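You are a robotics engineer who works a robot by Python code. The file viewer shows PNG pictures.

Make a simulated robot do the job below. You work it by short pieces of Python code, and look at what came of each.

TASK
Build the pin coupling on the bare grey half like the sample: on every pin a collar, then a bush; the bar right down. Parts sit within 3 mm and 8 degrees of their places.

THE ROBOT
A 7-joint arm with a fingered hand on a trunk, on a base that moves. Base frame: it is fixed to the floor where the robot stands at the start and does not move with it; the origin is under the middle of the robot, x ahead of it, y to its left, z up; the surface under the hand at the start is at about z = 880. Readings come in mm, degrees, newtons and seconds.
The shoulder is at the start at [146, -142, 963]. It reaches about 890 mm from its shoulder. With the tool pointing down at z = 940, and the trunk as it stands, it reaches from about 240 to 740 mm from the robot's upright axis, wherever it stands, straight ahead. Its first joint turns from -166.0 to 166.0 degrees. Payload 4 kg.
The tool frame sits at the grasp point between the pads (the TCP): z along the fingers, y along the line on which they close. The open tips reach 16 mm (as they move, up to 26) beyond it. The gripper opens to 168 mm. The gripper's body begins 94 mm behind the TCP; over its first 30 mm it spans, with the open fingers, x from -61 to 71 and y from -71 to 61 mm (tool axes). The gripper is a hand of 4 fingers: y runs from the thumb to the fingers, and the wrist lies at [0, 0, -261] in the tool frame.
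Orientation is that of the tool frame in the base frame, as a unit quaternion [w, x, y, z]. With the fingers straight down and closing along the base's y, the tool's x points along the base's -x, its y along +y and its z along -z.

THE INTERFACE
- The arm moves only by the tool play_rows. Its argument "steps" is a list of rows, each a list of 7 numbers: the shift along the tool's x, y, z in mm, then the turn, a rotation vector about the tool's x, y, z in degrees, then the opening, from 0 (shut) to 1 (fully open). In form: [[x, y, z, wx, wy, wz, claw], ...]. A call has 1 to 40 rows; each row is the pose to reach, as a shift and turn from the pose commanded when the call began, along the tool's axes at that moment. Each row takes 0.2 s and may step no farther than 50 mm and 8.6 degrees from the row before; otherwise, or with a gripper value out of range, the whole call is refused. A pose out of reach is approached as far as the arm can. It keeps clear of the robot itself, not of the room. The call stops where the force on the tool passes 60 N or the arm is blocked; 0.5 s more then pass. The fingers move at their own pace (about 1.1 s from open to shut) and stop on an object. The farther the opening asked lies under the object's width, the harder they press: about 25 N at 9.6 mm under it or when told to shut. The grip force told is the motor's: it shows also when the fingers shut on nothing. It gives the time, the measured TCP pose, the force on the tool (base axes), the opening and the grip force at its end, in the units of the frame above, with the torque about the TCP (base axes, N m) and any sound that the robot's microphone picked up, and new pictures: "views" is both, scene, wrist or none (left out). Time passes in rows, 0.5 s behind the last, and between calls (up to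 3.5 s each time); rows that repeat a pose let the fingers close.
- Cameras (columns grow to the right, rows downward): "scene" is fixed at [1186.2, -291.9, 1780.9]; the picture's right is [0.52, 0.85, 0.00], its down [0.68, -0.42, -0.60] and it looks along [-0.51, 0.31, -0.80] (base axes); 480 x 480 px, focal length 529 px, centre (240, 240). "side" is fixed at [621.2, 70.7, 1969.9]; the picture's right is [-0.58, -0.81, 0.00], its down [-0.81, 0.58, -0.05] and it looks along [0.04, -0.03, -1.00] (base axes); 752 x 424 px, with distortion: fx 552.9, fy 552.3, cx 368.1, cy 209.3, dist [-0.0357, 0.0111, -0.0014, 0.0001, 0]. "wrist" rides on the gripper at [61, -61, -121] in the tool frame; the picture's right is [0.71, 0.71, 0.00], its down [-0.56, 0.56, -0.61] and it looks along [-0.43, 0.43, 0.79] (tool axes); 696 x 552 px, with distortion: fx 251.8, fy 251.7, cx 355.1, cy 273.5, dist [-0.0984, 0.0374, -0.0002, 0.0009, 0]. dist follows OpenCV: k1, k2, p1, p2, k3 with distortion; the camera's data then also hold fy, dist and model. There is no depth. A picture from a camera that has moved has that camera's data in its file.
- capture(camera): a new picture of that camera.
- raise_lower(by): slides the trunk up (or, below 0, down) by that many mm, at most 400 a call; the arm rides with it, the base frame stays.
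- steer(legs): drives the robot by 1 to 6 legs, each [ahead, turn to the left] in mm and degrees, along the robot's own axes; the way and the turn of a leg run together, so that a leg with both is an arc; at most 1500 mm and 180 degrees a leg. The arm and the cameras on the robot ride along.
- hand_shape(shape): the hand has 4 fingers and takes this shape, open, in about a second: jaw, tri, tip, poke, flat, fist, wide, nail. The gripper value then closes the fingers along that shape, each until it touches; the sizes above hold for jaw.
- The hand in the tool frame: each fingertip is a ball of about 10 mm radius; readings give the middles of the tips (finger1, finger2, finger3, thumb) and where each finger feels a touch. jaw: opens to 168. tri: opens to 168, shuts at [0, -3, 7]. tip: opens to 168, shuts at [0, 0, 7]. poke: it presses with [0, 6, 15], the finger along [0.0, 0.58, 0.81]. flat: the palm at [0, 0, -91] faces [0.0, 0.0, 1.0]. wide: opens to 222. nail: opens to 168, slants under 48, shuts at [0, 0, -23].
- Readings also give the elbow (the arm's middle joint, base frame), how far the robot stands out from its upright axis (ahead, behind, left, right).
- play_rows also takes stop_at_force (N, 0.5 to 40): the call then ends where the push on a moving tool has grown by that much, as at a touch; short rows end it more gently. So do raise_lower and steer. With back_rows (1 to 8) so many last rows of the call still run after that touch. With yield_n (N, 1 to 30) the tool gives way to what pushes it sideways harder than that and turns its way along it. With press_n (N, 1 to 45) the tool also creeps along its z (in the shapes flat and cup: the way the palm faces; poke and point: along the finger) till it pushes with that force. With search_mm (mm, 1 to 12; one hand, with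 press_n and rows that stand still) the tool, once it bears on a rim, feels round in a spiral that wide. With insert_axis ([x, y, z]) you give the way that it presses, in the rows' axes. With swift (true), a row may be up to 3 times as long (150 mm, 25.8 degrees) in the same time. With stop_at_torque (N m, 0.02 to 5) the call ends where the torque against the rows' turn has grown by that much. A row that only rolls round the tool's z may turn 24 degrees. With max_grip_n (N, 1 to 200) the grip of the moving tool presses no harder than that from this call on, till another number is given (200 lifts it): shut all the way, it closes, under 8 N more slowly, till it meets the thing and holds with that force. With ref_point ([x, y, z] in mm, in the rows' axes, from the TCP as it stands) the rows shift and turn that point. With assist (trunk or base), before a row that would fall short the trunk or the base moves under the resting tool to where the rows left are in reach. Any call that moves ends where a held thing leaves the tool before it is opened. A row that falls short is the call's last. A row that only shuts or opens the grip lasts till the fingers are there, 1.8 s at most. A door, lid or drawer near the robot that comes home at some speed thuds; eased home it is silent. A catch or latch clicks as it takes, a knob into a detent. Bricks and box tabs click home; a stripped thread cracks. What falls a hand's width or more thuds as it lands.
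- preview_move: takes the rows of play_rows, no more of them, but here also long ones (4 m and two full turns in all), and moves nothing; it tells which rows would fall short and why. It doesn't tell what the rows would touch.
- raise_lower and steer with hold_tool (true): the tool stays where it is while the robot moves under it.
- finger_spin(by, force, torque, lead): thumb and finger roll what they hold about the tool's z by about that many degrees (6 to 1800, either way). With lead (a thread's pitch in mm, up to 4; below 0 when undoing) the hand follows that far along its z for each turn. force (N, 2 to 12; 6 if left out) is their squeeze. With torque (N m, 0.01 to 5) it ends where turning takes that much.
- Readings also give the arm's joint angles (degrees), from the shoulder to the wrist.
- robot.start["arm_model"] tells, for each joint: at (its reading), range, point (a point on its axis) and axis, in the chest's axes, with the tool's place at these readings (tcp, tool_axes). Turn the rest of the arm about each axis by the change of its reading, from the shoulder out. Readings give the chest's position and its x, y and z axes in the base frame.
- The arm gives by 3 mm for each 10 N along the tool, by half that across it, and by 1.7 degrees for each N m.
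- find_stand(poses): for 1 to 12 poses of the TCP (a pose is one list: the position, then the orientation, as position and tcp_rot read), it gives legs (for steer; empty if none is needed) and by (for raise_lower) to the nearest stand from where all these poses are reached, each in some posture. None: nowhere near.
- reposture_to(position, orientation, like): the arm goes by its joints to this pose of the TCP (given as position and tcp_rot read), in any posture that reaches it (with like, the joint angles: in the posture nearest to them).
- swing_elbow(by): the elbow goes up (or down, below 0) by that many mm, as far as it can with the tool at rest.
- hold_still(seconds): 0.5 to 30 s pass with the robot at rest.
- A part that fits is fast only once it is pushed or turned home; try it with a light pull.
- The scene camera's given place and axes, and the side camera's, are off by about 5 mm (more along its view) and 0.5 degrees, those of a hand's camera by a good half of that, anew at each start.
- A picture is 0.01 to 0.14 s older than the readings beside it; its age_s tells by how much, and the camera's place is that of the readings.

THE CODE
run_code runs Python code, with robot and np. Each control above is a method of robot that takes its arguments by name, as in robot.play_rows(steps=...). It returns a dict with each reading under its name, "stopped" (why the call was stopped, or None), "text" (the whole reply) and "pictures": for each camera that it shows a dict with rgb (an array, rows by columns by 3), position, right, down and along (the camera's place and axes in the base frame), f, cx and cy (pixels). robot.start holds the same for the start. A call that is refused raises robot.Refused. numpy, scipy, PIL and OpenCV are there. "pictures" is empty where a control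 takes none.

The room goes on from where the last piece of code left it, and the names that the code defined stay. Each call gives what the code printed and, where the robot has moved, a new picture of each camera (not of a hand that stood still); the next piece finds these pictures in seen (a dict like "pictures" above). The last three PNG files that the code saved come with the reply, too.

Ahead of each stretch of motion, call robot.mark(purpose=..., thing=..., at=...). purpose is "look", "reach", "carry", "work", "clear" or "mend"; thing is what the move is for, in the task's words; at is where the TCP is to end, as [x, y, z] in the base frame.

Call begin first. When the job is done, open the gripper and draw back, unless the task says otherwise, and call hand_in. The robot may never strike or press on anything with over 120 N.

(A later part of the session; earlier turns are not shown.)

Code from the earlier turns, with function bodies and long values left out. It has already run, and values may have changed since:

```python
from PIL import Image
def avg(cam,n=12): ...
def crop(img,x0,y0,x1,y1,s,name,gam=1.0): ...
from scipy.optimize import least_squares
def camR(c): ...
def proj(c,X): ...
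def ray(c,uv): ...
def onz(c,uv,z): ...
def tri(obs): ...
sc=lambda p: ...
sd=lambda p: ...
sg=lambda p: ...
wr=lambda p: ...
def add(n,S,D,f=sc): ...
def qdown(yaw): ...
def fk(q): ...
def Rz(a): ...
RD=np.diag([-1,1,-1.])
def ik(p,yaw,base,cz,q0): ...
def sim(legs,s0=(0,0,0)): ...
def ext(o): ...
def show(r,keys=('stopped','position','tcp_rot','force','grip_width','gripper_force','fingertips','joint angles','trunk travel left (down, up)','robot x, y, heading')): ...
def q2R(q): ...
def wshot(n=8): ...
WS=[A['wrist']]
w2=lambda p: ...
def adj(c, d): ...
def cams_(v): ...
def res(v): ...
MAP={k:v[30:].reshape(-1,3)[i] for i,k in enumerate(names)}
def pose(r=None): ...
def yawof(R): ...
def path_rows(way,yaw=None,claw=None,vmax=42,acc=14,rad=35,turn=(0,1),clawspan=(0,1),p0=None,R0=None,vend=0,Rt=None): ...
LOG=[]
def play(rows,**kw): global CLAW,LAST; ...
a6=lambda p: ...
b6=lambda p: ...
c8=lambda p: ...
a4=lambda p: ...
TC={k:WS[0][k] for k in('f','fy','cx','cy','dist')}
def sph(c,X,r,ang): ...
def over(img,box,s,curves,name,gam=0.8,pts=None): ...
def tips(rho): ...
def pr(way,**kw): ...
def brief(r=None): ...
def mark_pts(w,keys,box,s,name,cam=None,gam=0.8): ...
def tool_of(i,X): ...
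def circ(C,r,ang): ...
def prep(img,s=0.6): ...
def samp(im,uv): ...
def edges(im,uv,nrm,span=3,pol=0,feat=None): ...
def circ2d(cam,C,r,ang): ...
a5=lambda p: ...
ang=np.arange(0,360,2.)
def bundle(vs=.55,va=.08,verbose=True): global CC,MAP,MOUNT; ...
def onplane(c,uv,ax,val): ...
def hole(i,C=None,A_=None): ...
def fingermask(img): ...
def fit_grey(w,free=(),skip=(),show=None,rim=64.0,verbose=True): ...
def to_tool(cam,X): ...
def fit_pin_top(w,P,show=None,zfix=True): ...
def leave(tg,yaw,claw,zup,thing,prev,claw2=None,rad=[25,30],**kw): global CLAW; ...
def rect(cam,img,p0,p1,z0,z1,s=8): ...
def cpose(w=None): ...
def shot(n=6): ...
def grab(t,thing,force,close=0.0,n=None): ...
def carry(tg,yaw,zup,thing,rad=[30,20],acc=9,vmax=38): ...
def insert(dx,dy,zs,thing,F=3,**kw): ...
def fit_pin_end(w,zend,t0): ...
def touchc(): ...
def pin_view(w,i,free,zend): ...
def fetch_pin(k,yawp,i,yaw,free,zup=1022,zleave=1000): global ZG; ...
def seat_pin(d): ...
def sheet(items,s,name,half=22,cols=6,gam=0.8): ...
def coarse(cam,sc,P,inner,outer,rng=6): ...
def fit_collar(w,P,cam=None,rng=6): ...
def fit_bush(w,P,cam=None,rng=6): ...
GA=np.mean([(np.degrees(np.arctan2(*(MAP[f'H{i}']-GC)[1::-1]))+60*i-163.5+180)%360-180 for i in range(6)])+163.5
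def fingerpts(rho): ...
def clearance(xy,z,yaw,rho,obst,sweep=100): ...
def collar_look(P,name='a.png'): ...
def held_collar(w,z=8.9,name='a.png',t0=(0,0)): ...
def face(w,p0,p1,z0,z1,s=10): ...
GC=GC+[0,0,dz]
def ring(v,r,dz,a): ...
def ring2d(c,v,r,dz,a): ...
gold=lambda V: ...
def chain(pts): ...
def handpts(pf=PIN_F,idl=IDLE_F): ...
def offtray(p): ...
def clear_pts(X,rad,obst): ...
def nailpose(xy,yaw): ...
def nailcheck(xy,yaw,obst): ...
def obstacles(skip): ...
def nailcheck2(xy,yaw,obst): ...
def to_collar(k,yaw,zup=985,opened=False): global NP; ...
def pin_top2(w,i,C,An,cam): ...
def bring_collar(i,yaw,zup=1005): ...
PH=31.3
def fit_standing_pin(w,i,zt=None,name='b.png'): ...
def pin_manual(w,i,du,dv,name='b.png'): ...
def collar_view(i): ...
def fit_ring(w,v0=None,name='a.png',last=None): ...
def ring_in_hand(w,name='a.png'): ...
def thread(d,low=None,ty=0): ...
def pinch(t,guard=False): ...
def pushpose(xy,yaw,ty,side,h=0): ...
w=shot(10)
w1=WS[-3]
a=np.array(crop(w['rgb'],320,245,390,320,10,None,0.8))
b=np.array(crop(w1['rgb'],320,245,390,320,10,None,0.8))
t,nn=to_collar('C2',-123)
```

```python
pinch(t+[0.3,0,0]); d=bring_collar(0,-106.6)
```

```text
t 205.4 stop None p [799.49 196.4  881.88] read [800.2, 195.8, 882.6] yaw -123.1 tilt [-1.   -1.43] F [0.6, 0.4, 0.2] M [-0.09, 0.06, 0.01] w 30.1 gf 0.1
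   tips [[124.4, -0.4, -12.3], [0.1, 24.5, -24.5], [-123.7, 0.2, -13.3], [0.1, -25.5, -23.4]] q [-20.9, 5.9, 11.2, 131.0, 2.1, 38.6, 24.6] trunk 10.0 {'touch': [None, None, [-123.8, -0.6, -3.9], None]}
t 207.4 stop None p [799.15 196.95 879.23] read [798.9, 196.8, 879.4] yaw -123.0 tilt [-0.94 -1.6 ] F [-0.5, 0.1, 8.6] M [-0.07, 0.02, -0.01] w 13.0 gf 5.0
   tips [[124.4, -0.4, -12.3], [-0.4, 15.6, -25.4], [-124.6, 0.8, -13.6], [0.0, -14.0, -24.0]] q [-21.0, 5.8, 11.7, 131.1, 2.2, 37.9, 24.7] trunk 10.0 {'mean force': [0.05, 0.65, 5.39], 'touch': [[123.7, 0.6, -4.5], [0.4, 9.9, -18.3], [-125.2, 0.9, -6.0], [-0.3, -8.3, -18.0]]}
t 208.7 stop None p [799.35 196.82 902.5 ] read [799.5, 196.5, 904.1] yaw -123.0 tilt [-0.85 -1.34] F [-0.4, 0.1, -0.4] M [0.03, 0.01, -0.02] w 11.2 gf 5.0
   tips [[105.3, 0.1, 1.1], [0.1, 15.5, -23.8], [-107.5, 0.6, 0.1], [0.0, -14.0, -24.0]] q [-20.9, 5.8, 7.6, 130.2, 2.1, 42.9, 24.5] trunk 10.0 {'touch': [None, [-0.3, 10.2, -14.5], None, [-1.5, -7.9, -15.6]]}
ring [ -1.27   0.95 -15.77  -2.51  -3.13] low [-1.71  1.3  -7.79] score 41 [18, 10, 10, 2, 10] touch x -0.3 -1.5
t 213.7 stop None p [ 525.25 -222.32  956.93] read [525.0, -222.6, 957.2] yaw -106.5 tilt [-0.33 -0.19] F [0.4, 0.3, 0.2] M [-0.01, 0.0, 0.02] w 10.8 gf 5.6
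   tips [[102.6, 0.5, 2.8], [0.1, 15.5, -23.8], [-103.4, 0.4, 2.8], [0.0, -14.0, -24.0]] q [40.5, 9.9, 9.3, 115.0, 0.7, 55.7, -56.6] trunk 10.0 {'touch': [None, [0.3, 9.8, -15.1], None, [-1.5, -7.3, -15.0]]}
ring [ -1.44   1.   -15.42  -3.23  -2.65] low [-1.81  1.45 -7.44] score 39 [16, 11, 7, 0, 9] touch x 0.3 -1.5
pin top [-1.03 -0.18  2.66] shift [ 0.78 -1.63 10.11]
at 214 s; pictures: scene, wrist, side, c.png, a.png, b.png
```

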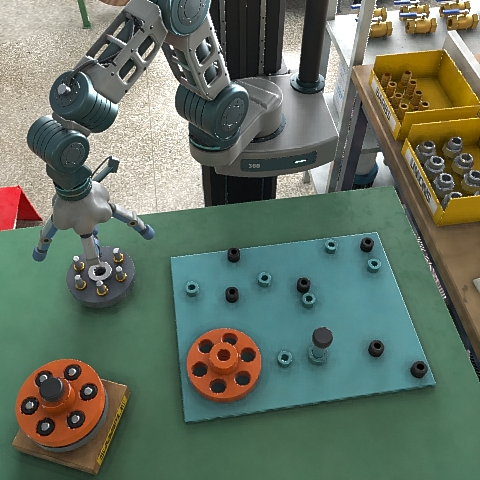

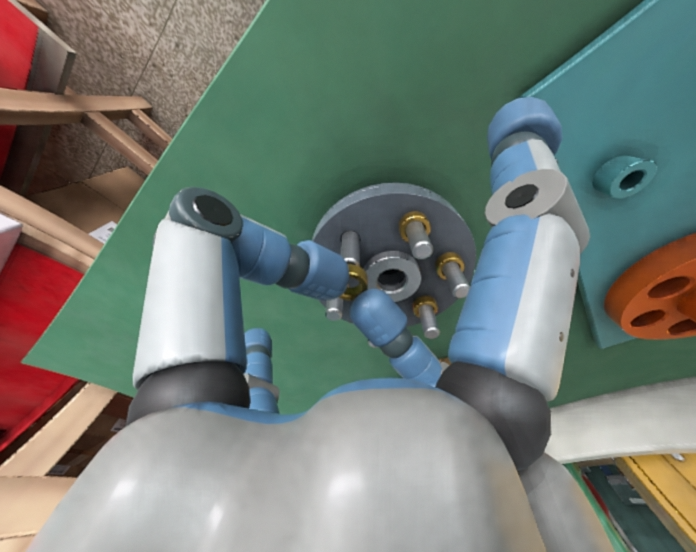

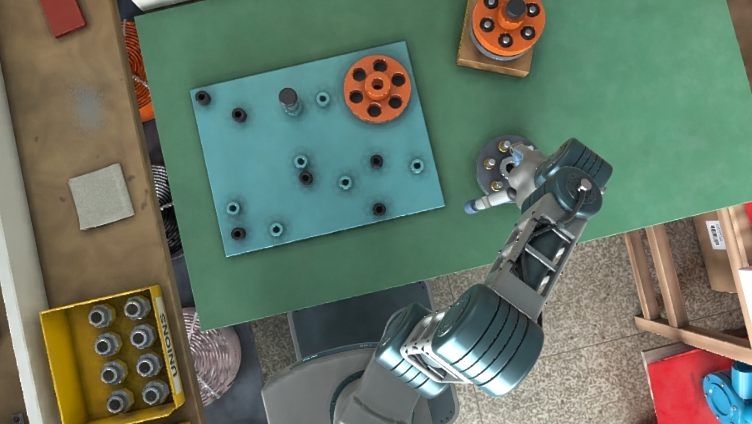

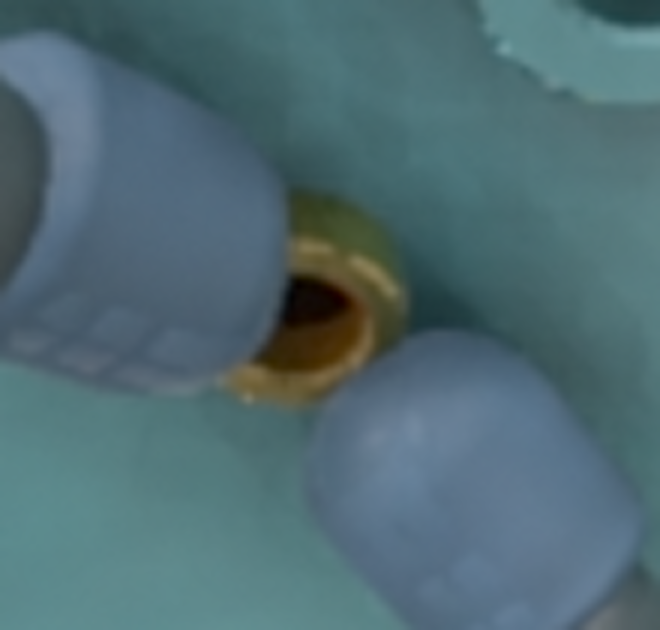

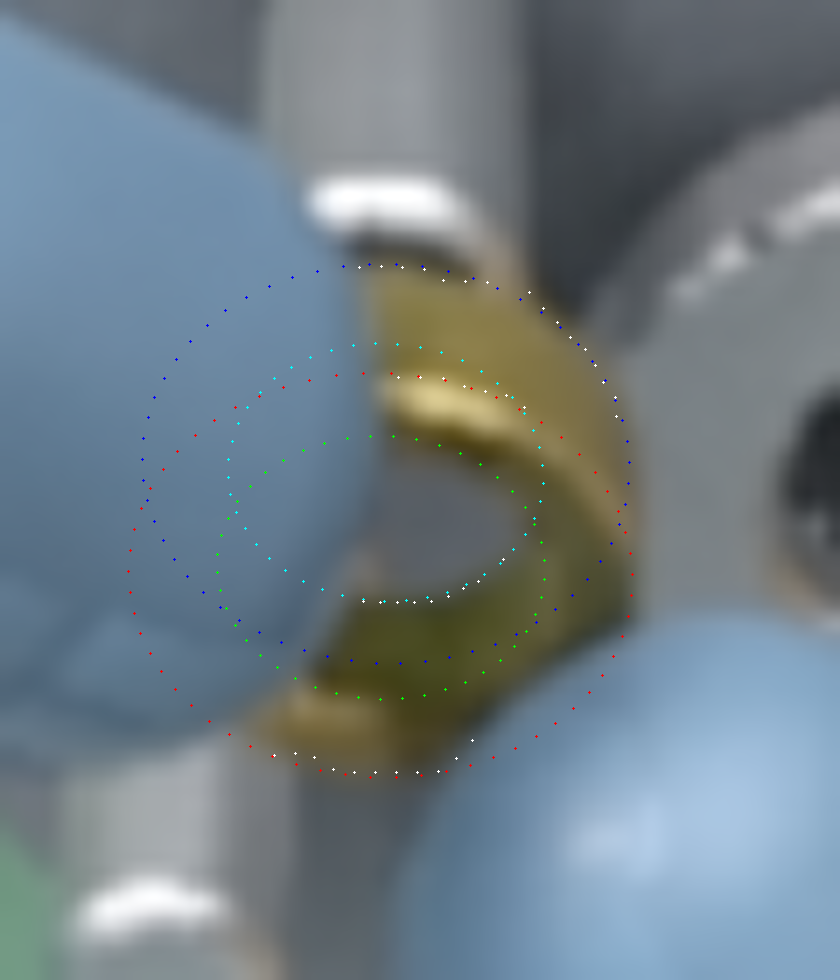

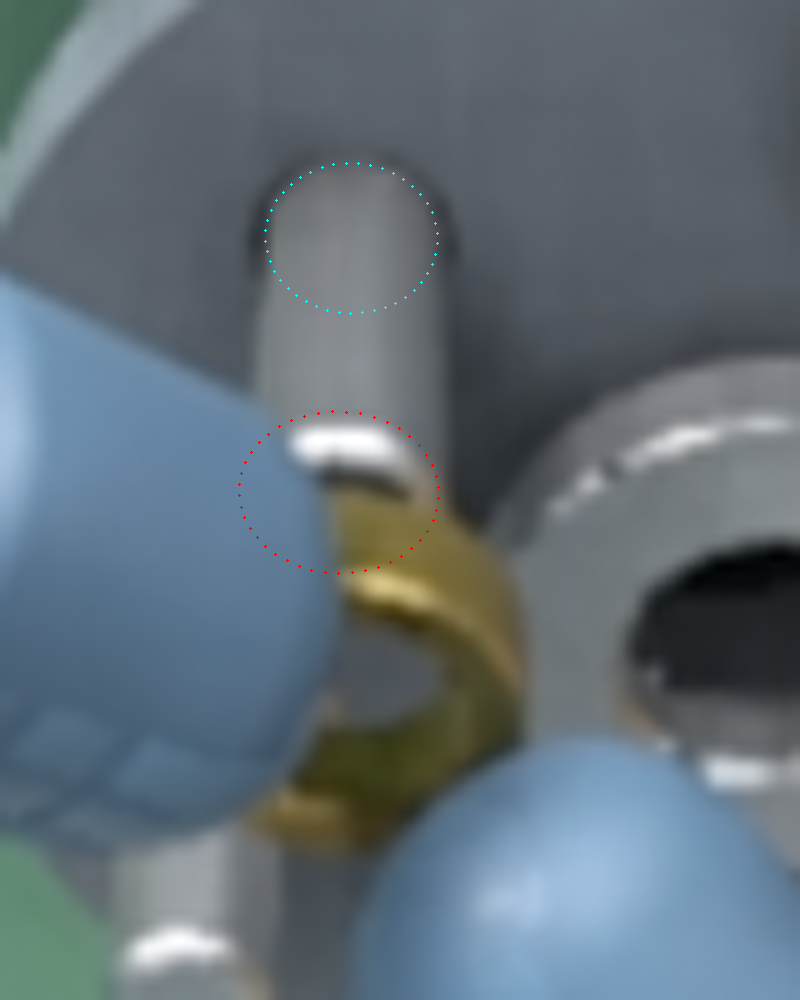

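```python
thread([1.05,-1.45,10.2],[-1.7,1.4,-7.6],1)
p0,R0=cpose(); robot.mark(purpose='clear',thing='collar',at=[float(p0[0]),float(p0[1]),985.])
play([[0,0,0,0,0,0,0.18]]); w=shot(3); crop(w['rgb'],290,205,430,340,6,'c.png',0.8)
for k in ['B0','B1','B2','B3','B4','B5']:
    print(k,MAP[k],[(y,clearance(MAP[k],914,y,25.7,obstacles([k]+['C%d'%i for i in range(6)]))) for y in (-106.6,-76.6,-63,-46.6)])
print([ (l['time'],l['touch']) for l in LOG if l.get('touch') and all(l['touch'])][:6])
```

```text
t 215.7 stop None p [ 525.61 -220.88  927.61] read [525.6, -220.5, 927.6] yaw -106.5 tilt [0.13 0.67] F [-0.3, -1.4, 1.1] M [0.04, 0.0, 0.0] w 10.8 gf 5.0
   tips [[102.6, 0.5, 2.8], [0.1, 15.5, -23.8], [-103.4, 0.4, 2.8], [0.0, -14.0, -24.0]] q [40.7, 10.3, 12.7, 117.0, -0.5, 50.9, -56.2] trunk 10.0 {'touch': [None, [-0.9, 8.6, -18.3], None, [-0.4, -6.5, -16.8]]}
B0 [649.54  14.07 912.18] [(-106.6, (np.float64(35.6), 'P1')), (-76.6, (np.float64(27.9), 'P1')), (-63, (np.float64(29.0), 'P1')), (-46.6, (np.float64(33.9), 'P1'))]
B1 [728.17 -36.41 912.5 ] [(-106.6, (np.float64(20.1), 'P1')), (-76.6, (np.float64(20.1), 'P1')), (-63, (np.float64(24.4), 'P1')), (-46.6, (np.float64(23.6), 'P0'))]
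B2 [781.2   94.05 912.24] [(-106.6, (np.float64(-8.3), 'P2')), (-76.6, (np.float64(-5.0), 'P2')), (-63, (np.float64(0.9), 'P2')), (-46.6, (np.float64(-6.0), 'P2'))]
B3 [768.14 262.58 912.32] [(-106.6, (np.float64(0.5), 'P4')), (-76.6, (np.float64(9.5), 'P4')), (-63, (np.float64(10.8), 'P4')), (-46.6, (np.float64(4.2), 'P4'))]
B4 [958.24 129.04 912.35] [(-106.6, (np.float64(21.7), 'bar0')), (-76.6, (np.float64(23.6), 'B5')), (-63, (np.float64(21.4), 'B5')), (-46.6, (np.float64(23.2), 'B5'))]
B5 [1027.48  167.59  912.34] [(-106.6, (np.float64(36.3), 'B4')), (-76.6, (np.float64(23.6), 'B4')), (-63, (np.float64(21.4), 'B4')), (-46.6, (np.float64(23.2), 'B4'))]
[(14.9, [[6.0, 0.5, 5.4], [-0.8, 5.4, 5.6], [-6.2, 1.0, 6.1], [0.1, -6.7, 6.7]]), (17.3, [[5.6, 0.5, 5.1], [-0.4, 5.7, 6.5], [-5.8, 0.8, 5.8], [-0.2, -6.0, 5.5]]), (20.1, [[5.8, -0.4, 6.2], [-0.2, 6.6, 5.7], [-5.5, 0.6, 5.8], [-0.2, -5.5, 6.3]]), (26.9, [[4.0, 0.1, 7.3], [-2.4, 7.6, 5.9], [-7.8, 1.0, 7.1], [1.4, -4.9, 7.4]]), (30.9, [[4.3, 2.2, 5.6], [-1.1, 8.2, 6.3], [-7.7, 0.3, 5.9], [-0.7, -4.0, 5.6]]), (33.3, [[3.8, 3.1, 5.8], [0.1, 7.8, 6.2], [-6.3, 1.0, 6.4], [-0.1, -3.7, 5.8]])]
at 217 s; pictures: scene, wrist, side, c.png
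```

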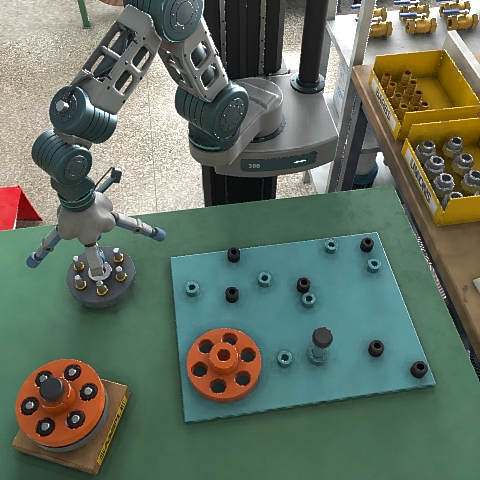

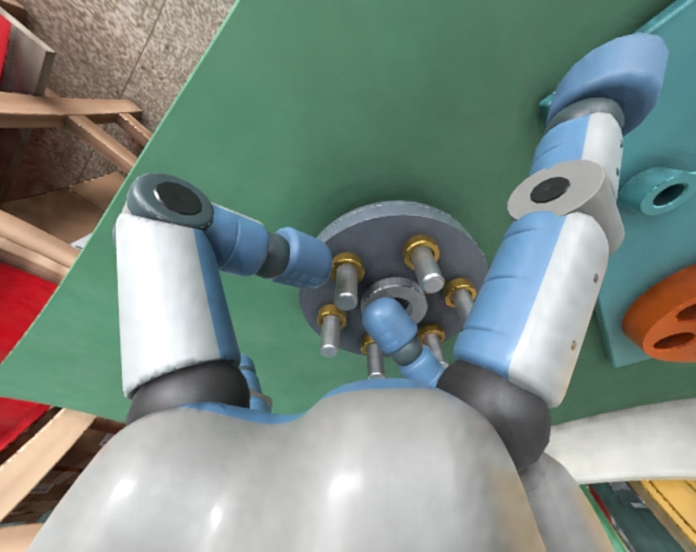

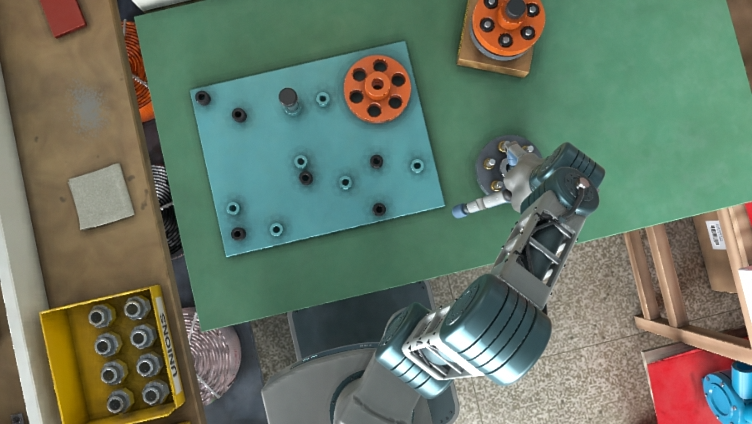

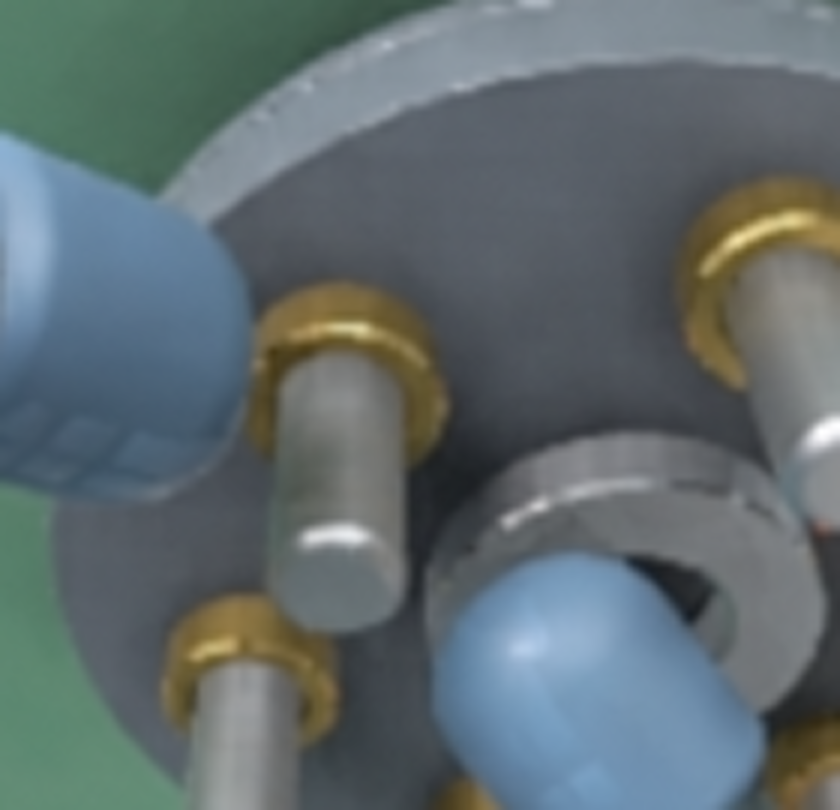

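```python
B=MAP['B1']; p0,R0=cpose()
robot.mark(purpose='reach',thing='bush',at=[float(B[0]),float(B[1]),934.])
play(pr([[p0[0],p0[1],992],[B[0],B[1],990]],yaw=-106.6,rad=30,turn=(0.15,1),acc=11)); brief()
LAST=robot.hand_shape(shape='jaw'); CLAW=1.0
play(pr([[B[0],B[1],934]],yaw=-106.6,claw=0.2,clawspan=(0,0.12),acc=5)); brief()
def bush_view(k,name='a.png'):
    w=shot(); Q,cam,nn,e=fit_bush(w,MAP[k],rng=5); t=to_tool(cam,Q); print('bush in tool',t,'map err',Q-MAP[k],nn)
    over(w['rgb'],(300,190,420,310),6,[(proj(cam,circ(Q,10.3,ang[::4])),(255,0,0)),(proj(cam,circ(Q-[0,0,21],12,ang[::4])),(0,255,255)),(e,(255,255,0))],name,0.55); return t,nn
t,nn=bush_view('B1')
```

```text
t 219.9 stop None p [727.45 -36.54 991.3 ] read [727.2, -36.7, 991.4] yaw -106.6 tilt [-0.13  0.4 ] F [-0.1, 0.0, 0.4] M [0.01, 0.02, 0.0] w 30.7 gf 0.0
   tips [[122.9, 0.3, -12.8], [0.2, 25.3, -23.6], [-124.0, -0.4, -12.5], [-0.6, -25.0, -23.7]] q [12.1, 4.4, 0.2, 118.5, -0.5, 61.5, -21.5] trunk 10.0 {}
t 222.7 stop None p [729.25 -37.96 933.33] read [728.8, -38.2, 933.3] yaw -106.5 tilt [ 0.09 -0.12] F [0.5, -0.8, -0.7] M [0.0, 0.03, 0.0] w 43.4 gf 0.1
   tips [[32.9, -0.8, 6.3], [-0.3, 32.5, 6.8], [-32.5, -0.1, 5.7], [-0.1, -29.3, 6.6]] q [11.9, 4.2, 6.2, 124.1, 0.1, 49.5, -21.8] trunk 10.0 {}
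bush in tool [ 1.94 -0.87 20.83] map err [0.83 0.45 0.  ] 29
at 223 s; pictures: scene, wrist, side, a.png
```

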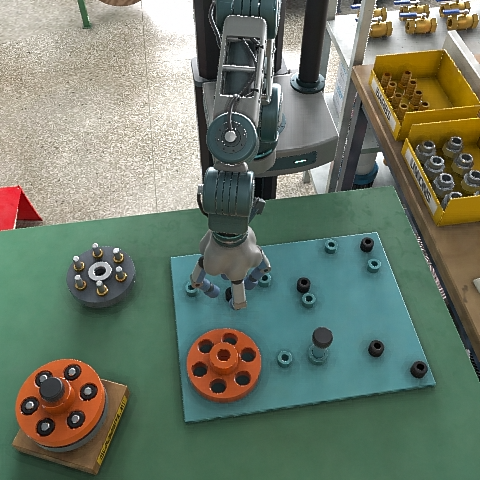

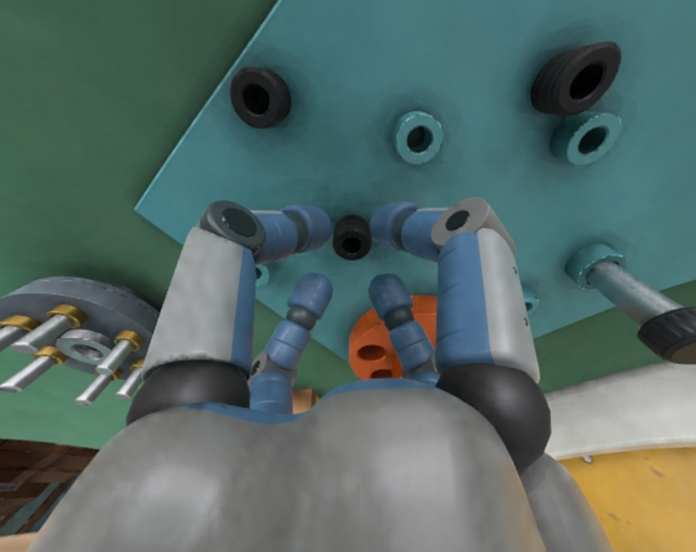

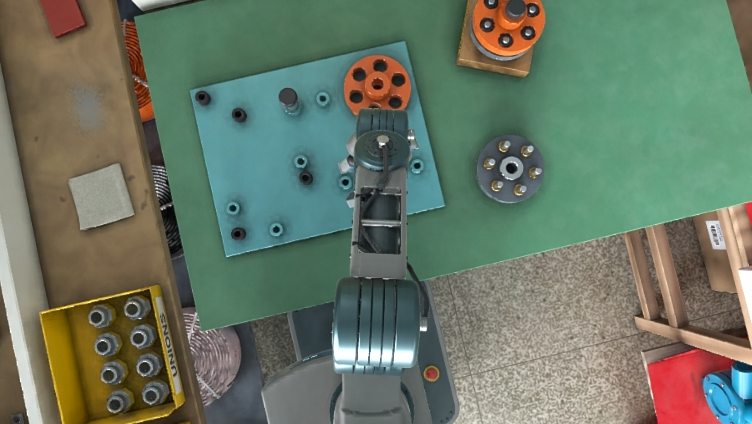

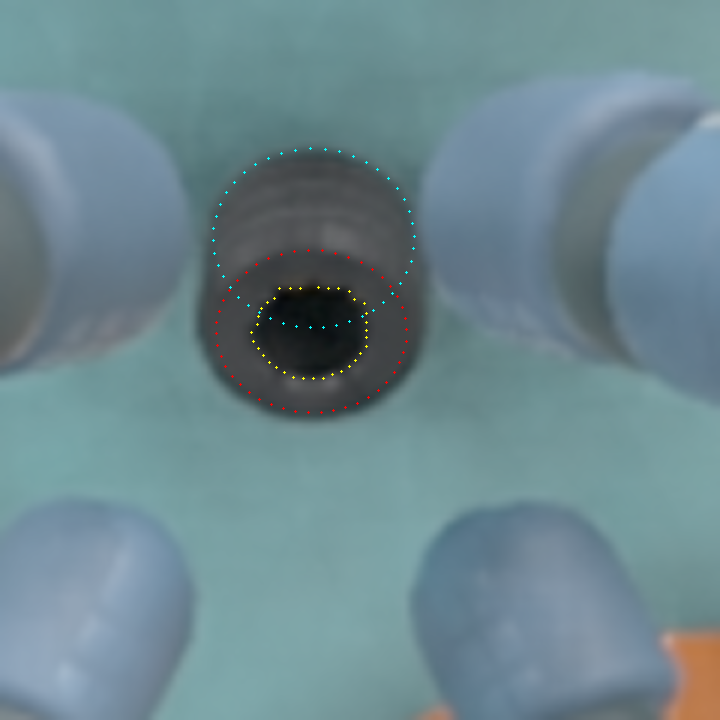

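```python
grab(t+[0.5,-1.2,0],'bush',12); print(touchc())
w=shot(); ct=adj(TC,MOUNT); c,_=touchc(); p,R=cpose(); Bt=np.r_[c,p[2]-912.4]
over(w['rgb'],(315,220,395,305),10,[(proj(ct,circ(Bt,10.3,ang[::4])),(255,0,0)),(proj(ct,circ(Bt+[0,0,.5],6.8,ang[::4])),(255,255,0)),(proj(ct,circ(Bt+[0,0,21],12,ang[::4])),(0,255,255))],'a.png',0.55)
```

```text
t 225.0 stop None p [727.04 -34.31 913.1 ] read [726.8, -34.6, 912.9] yaw -106.5 tilt [ 0.13 -0.11] F [-0.7, -0.3, -0.7] M [-0.02, -0.02, -0.03] w 20.8 gf 12.1
   tips [[19.0, 0.6, 5.8], [0.0, 19.8, 7.0], [-20.5, -0.2, 6.7], [0.1, -19.3, 5.5]] q [11.7, 4.2, 8.5, 126.3, 0.1, 45.1, -21.7] trunk 10.0 {'touch': [[11.0, -1.2, 5.7], [1.1, 13.3, 7.3], [-13.3, 1.6, 7.1], [-1.2, -11.9, 5.4]]}
(array([-0.75,  0.25]), array([-0.6 ,  0.45,  6.38]))
at 225 s; pictures: scene, wrist, side, a.png
```

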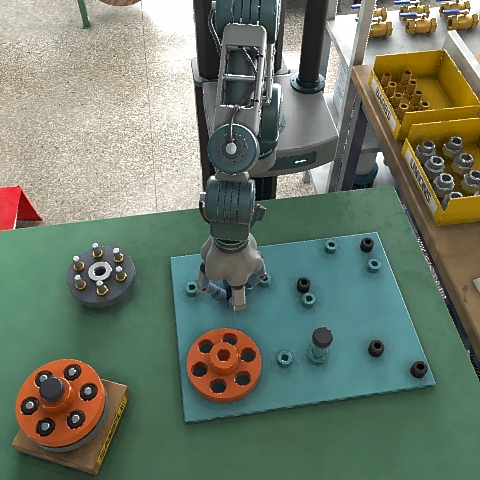

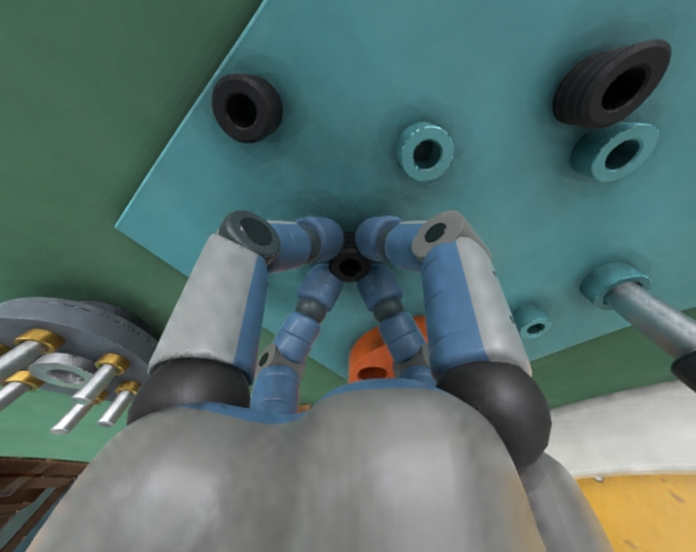

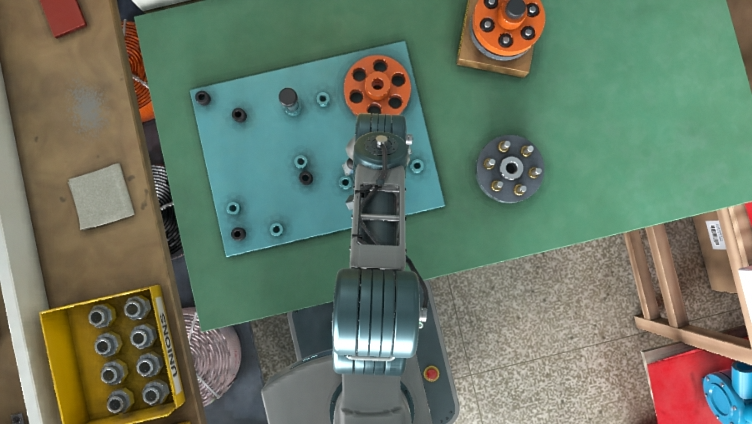

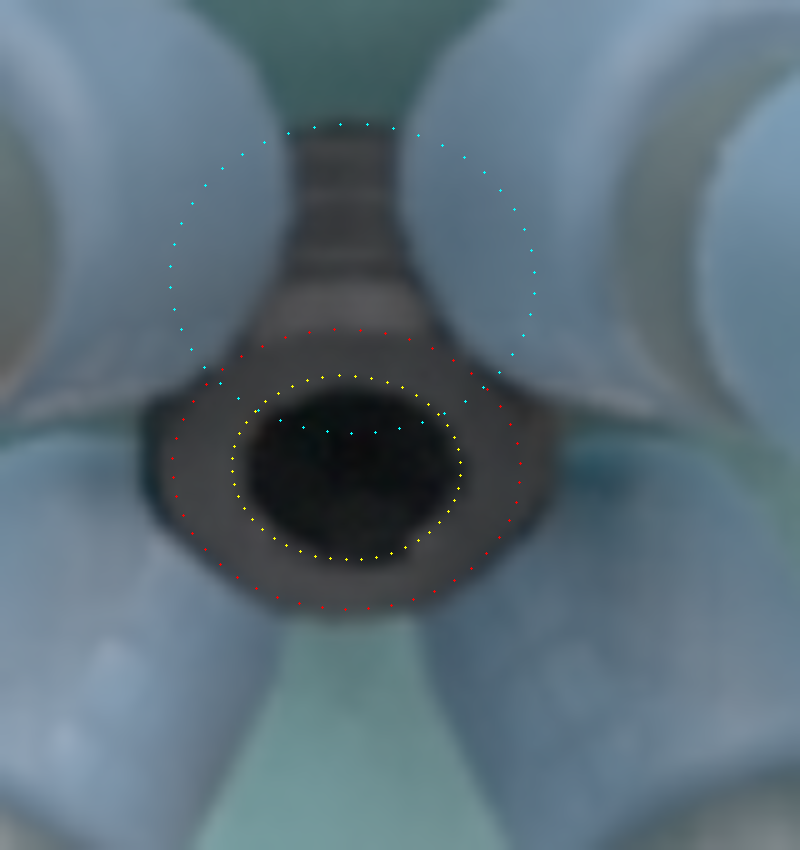

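```python
def bush_in_hand(w,zt,name=None):
    ct=adj(TC,MOUNT); im=prep(w['rgb'],0.5); gf=lambda V:V.mean(-1); a=np.arange(0,360,10.); c,_=touchc(); Q=np.r_[c+[0,.5],zt+.7]; r_=6.4
    for it in range(3):
        u,n=circ2d(ct,Q,r_,a); 
        if ((u-u.mean(0))*n).sum()<0: n=-n
        e,g=edges(im,u,n,2.5 if it==0 else 1.5,1,gf); ok=(g>2)
        s=least_squares(lambda v:np.r_[((proj(ct,circ([v[0],v[1],Q[2]],v[2],a[ok]))-e[ok])*n[ok]).sum(1)/.3,(v[2]-6.4)/.3],[Q[0],Q[1],r_],loss='cauchy'); Q=np.r_[s.x[:2],Q[2]]; r_=s.x[2]
    Bt=np.r_[Q[:2],zt]; print('bush top in hand',Bt,'r',round(r_,2),'n',int((np.abs(s.fun[:-1])<2).sum()),'tips',c)
    if name: over(w['rgb'],(315,220,395,305),10,[(proj(ct,circ(Bt,10.3,ang[::4])),(255,0,0)),(e[ok],(255,255,0)),(proj(ct,circ(Bt+[0,0,21],12,ang[::4])),(0,255,255))],name,0.55)
    return Bt
def bring_bush(k,i,yaw,zup=1005):
    global ZB
    p,R=cpose(); ZB=p[2]-MAP[k][2]; w=shot(); Bt=bush_in_hand(w,ZB); h=hole(i)
    tg=np.r_[h[:2],954.3+9+22.4+ZB]-Rz(yaw)@RD@[Bt[0],Bt[1],0]
    carry(tg,yaw,zup,'bush',rad=[40,20],acc=9,vmax=38); return bush_over(i)
def bush_over(i):
    w=shot(); Bt=bush_in_hand(w,ZB,'a.png'); cam=adj(w,MOUNT); ct=adj(TC,MOUNT); C,An=GC,GA
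    if np.linalg.norm((w['position']-GC)[:2])<85: C,An,cam=fit_grey(w,(),rim=64.7)
    T=to_tool(cam,hole(i,C,An)+[0,0,PH]); d=T-(Bt+[0,0,22.4]); print('pin top',T,'shift',d)
    cv=[]
    for j in range(6):
        h=hole(j,C,An); cv+=[(proj(cam,circ(h+[0,0,PH-.2],5.2,ang[::6])),(255,0,0)),(proj(cam,circ(h+[0,0,8],9.8,ang[::6])),(0,255,255))]
    u=np.vstack([c[0] for c in cv]); box=(max(0,int(u[:,0].min())-8),max(0,int(u[:,1].min())-8),min(696,int(u[:,0].max())+8),min(552,int(u[:,1].max())+8))
    over(w['rgb'],box,7,cv,'b.png'); return d
d=bring_bush('B1',3,-106.6)
```

```text
bush top in hand [-0.73  0.63  0.59] r 6.34 n 29 tips [-0.75  0.25]
t 228.1 stop None p [ 608.81 -248.14  986.61] read [608.6, -247.9, 987.5] yaw -106.5 tilt [ 0.08 -0.1 ] F [0.5, 0.2, -0.4] M [0.02, -0.02, 0.02] w 20.9 gf 11.9
   tips [[19.0, 0.6, 5.8], [0.0, 19.8, 7.0], [-20.5, -0.2, 6.7], [0.0, -18.2, 6.1]] q [34.5, 8.3, 18.0, 96.6, -0.1, 65.2, -48.3] trunk 10.0 {'touch': [[11.8, -0.8, 5.6], [-0.1, 13.8, 6.4], [-13.6, 0.4, 6.7], [-0.7, -11.6, 6.3]]}
bush top in hand [-0.7   0.7   0.59] r 6.35 n 34 tips [-0.75  0.8 ]
grey [ 567.14 -236.21  922.5   163.41    6.3 ] d [ 0.2  -0.38 -0.47] n [103] med 0.18552579167594435
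pin top [-0.42  0.59 32.81] shift [ 0.28 -0.11  9.81]
at 228 s; pictures: scene, wrist, side, a.png, b.png
```

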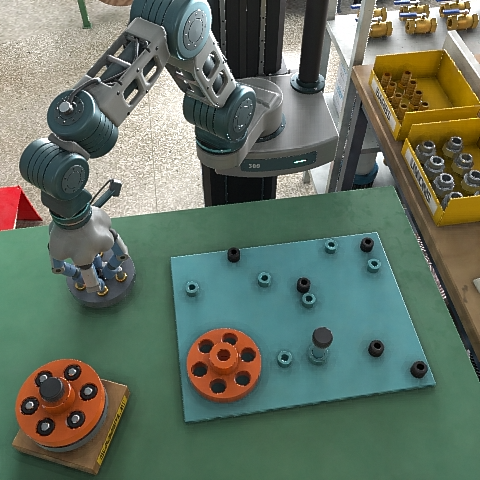

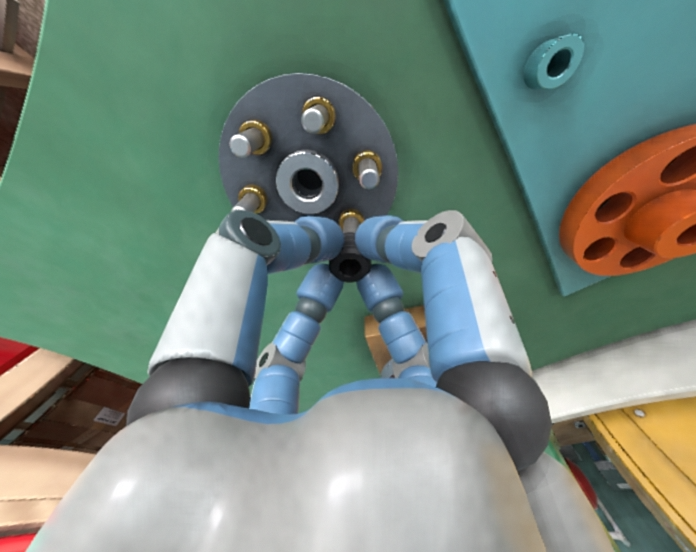

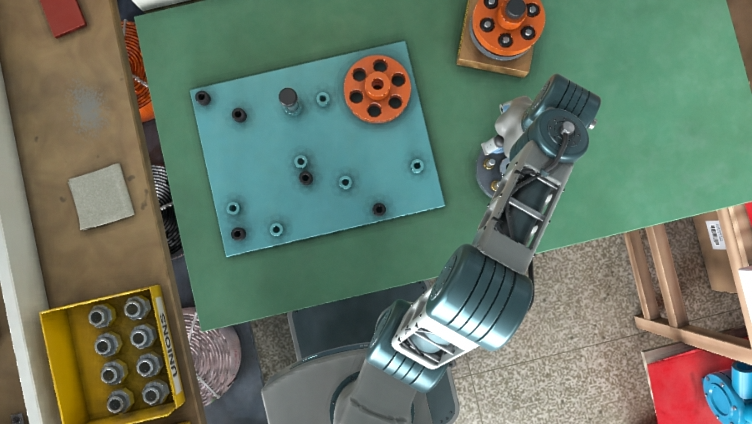

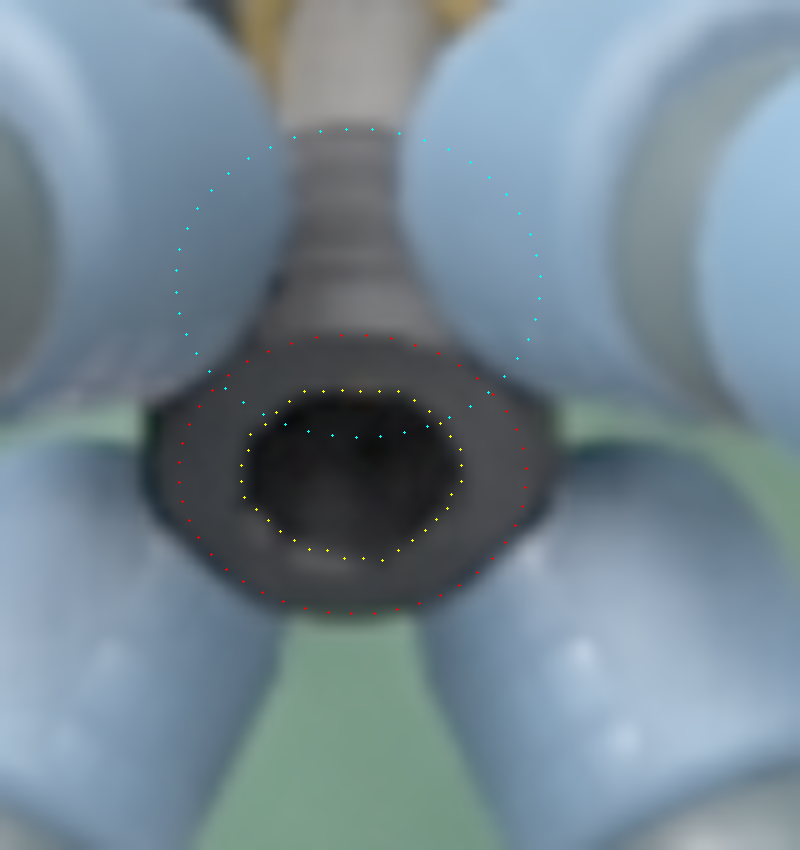

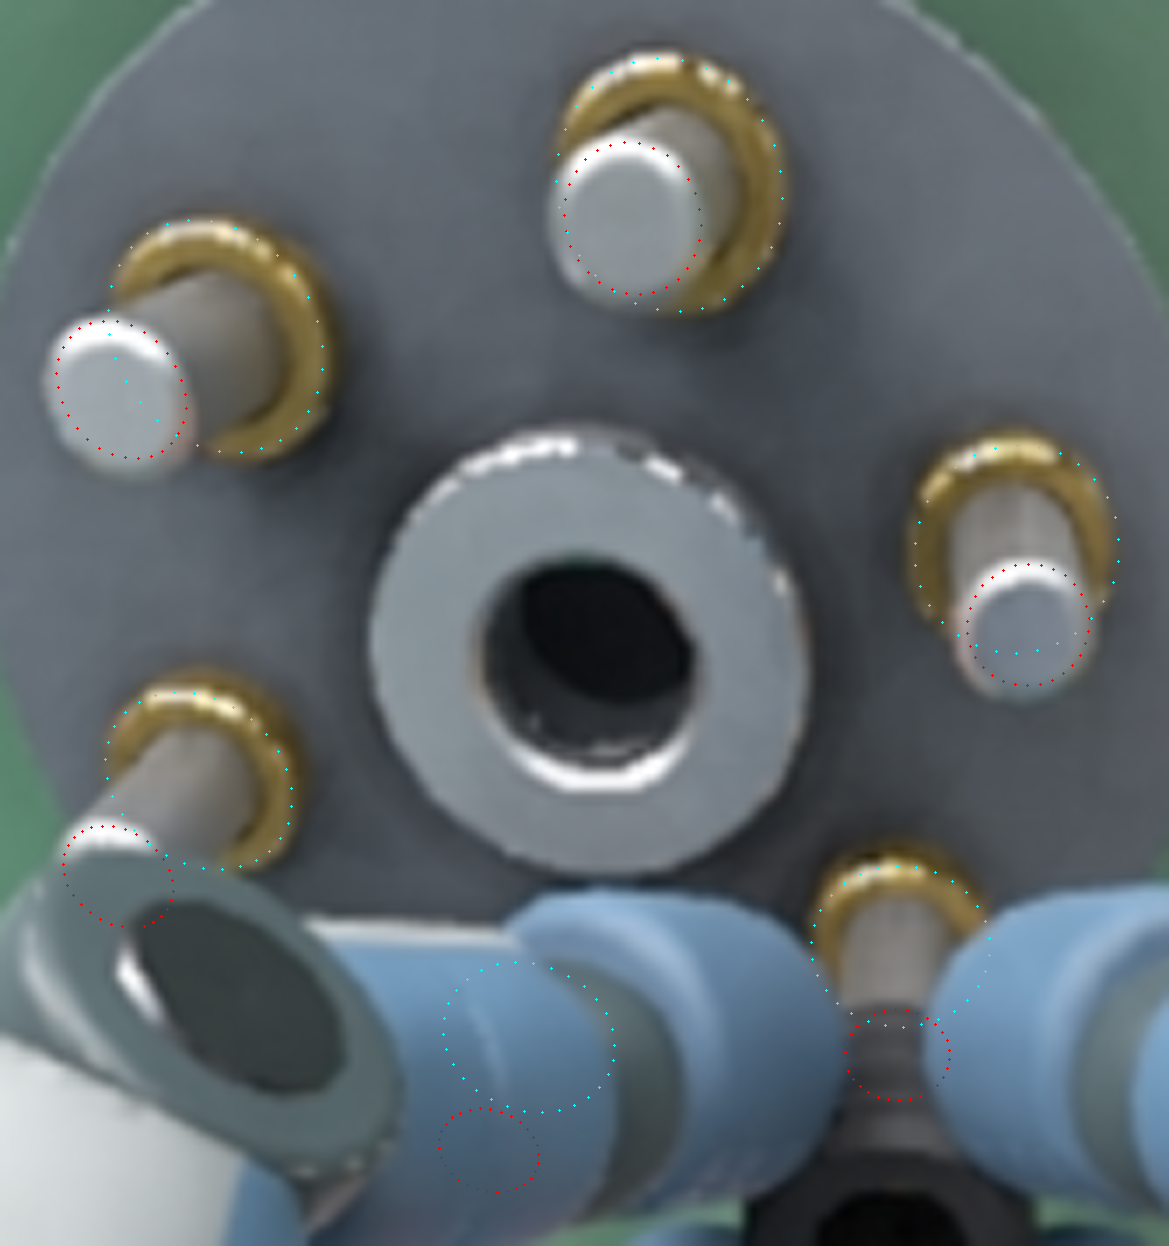

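```python
def slide(d,F=3):
    g=d[2]; insert(d[0],d[1],[g*.5,g-1,g+1.5,g+5,g+10,g+15,g+20,g+23,g+25],'bush',F=F)
    print(LAST.get('touch')); w=shot(3); crop(w['rgb'],300,205,410,320,7,'c.png',0.6)
slide(d)
```

```text
t 230.2 stop None p [ 608.26 -246.73  952.88] read [608.4, -246.5, 953.5] yaw -106.6 tilt [ 0.1  -0.17] F [0.1, 0.3, 0.2] M [0.02, -0.03, 0.01] w 19.9 gf 11.7
   tips [[19.0, 0.6, 5.8], [0.0, 19.8, 7.0], [-18.6, 0.5, 6.5], [0.2, -19.0, 5.8]] q [34.3, 8.5, 20.6, 100.1, -0.1, 59.1, -48.4] trunk 10.0 {'touch': [[12.3, -0.3, 6.4], [-0.7, 12.4, 7.3], [-12.5, -0.4, 7.1], [0.3, -11.7, 6.5]]}
went 33.725017529290426
[[12.3, -0.3, 6.4], [-0.7, 12.4, 7.3], [-12.5, -0.4, 7.1], [0.3, -11.7, 6.5]]
at 230 s; pictures: scene, wrist, side, c.png
```

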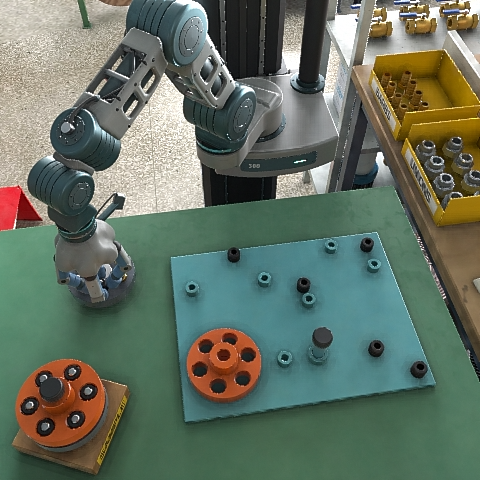

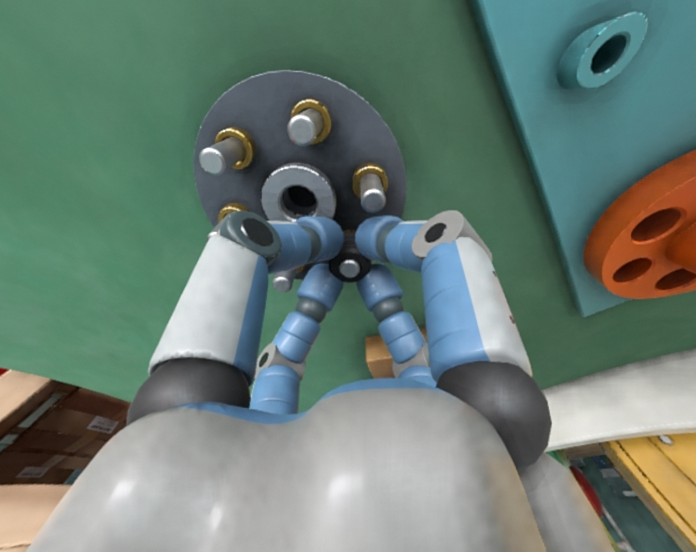

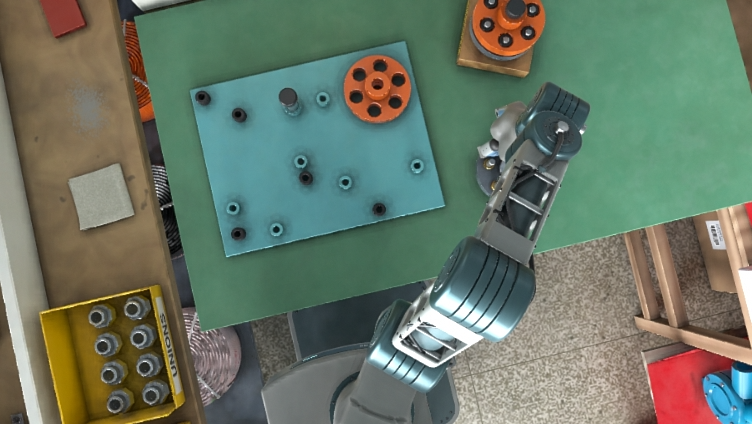

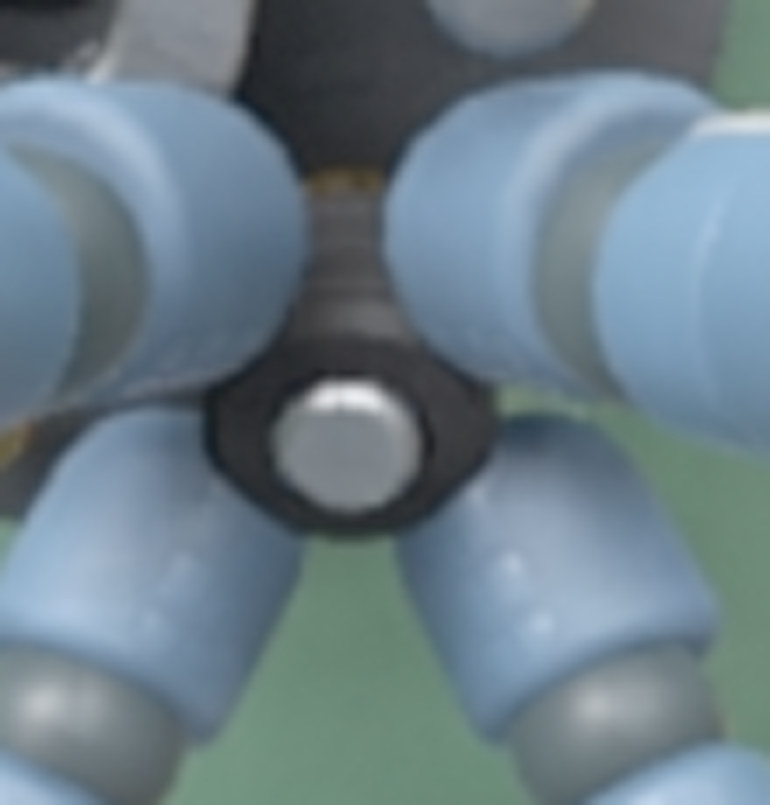

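```python
ob={'b%d'%j:(*hole(j)[:2],12,953.3) for j in range(6) if j!=3}; ob['boss']=(*GC[:2],22.5,930)
print([(r_,clearance(hole(3),953,-106.6,r_,ob)) for r_ in (19.5,22,24,25.7)])
def to_bush(k,yaw,claw=0.17,claw2=0.2,zup=985,prev='bush'):
    B=MAP[k]; leave([B[0],B[1],934.],yaw,claw,zup,'bush',prev,claw2=claw2,rad=[20,25]); return bush_view(k)
t,nn=to_bush('B0',-90)
```

```text
[(19.5, (np.float64(1.1), 'b2')), (22, (np.float64(0.2), 'b4')), (24, (np.float64(-0.4), 'b2')), (25.7, (np.float64(-0.9), 'b4'))]
t 231.2 stop None p [ 608.09 -246.64  953.08] read [608.2, -246.4, 953.7] yaw -106.6 tilt [ 0.06 -0.14] F [0.2, 1.0, 0.8] M [0.0, -0.03, 0.01] w 28.4 gf 0.0
   tips [[23.0, -0.2, 7.0], [-0.6, 24.1, 6.9], [-24.3, -0.6, 6.5], [-0.3, -23.4, 6.3]] q [34.3, 8.5, 20.6, 100.1, -0.1, 59.1, -48.4] trunk 10.0 {'mean force': [0.14, -0.17, 0.11]}
t 233.9 stop None p [649.92  14.19 932.39] read [650.0, 14.1, 932.4] yaw -90.2 tilt [-0.26  0.18] F [-1.0, -1.2, -0.3] M [0.01, 0.01, 0.01] w 33.0 gf 0.0
   tips [[26.5, 0.2, 7.8], [0.3, 26.0, 7.0], [-25.6, -1.0, 6.9], [-0.2, -26.5, 7.1]] q [14.0, 2.8, -12.6, 144.9, 0.0, 47.9, -38.7] trunk 10.0 {}
bush in tool [ 3.6   4.06 20.2 ] map err [4.37 3.78 0.  ] 11
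at 234 s; pictures: scene, wrist, side, a.png
```

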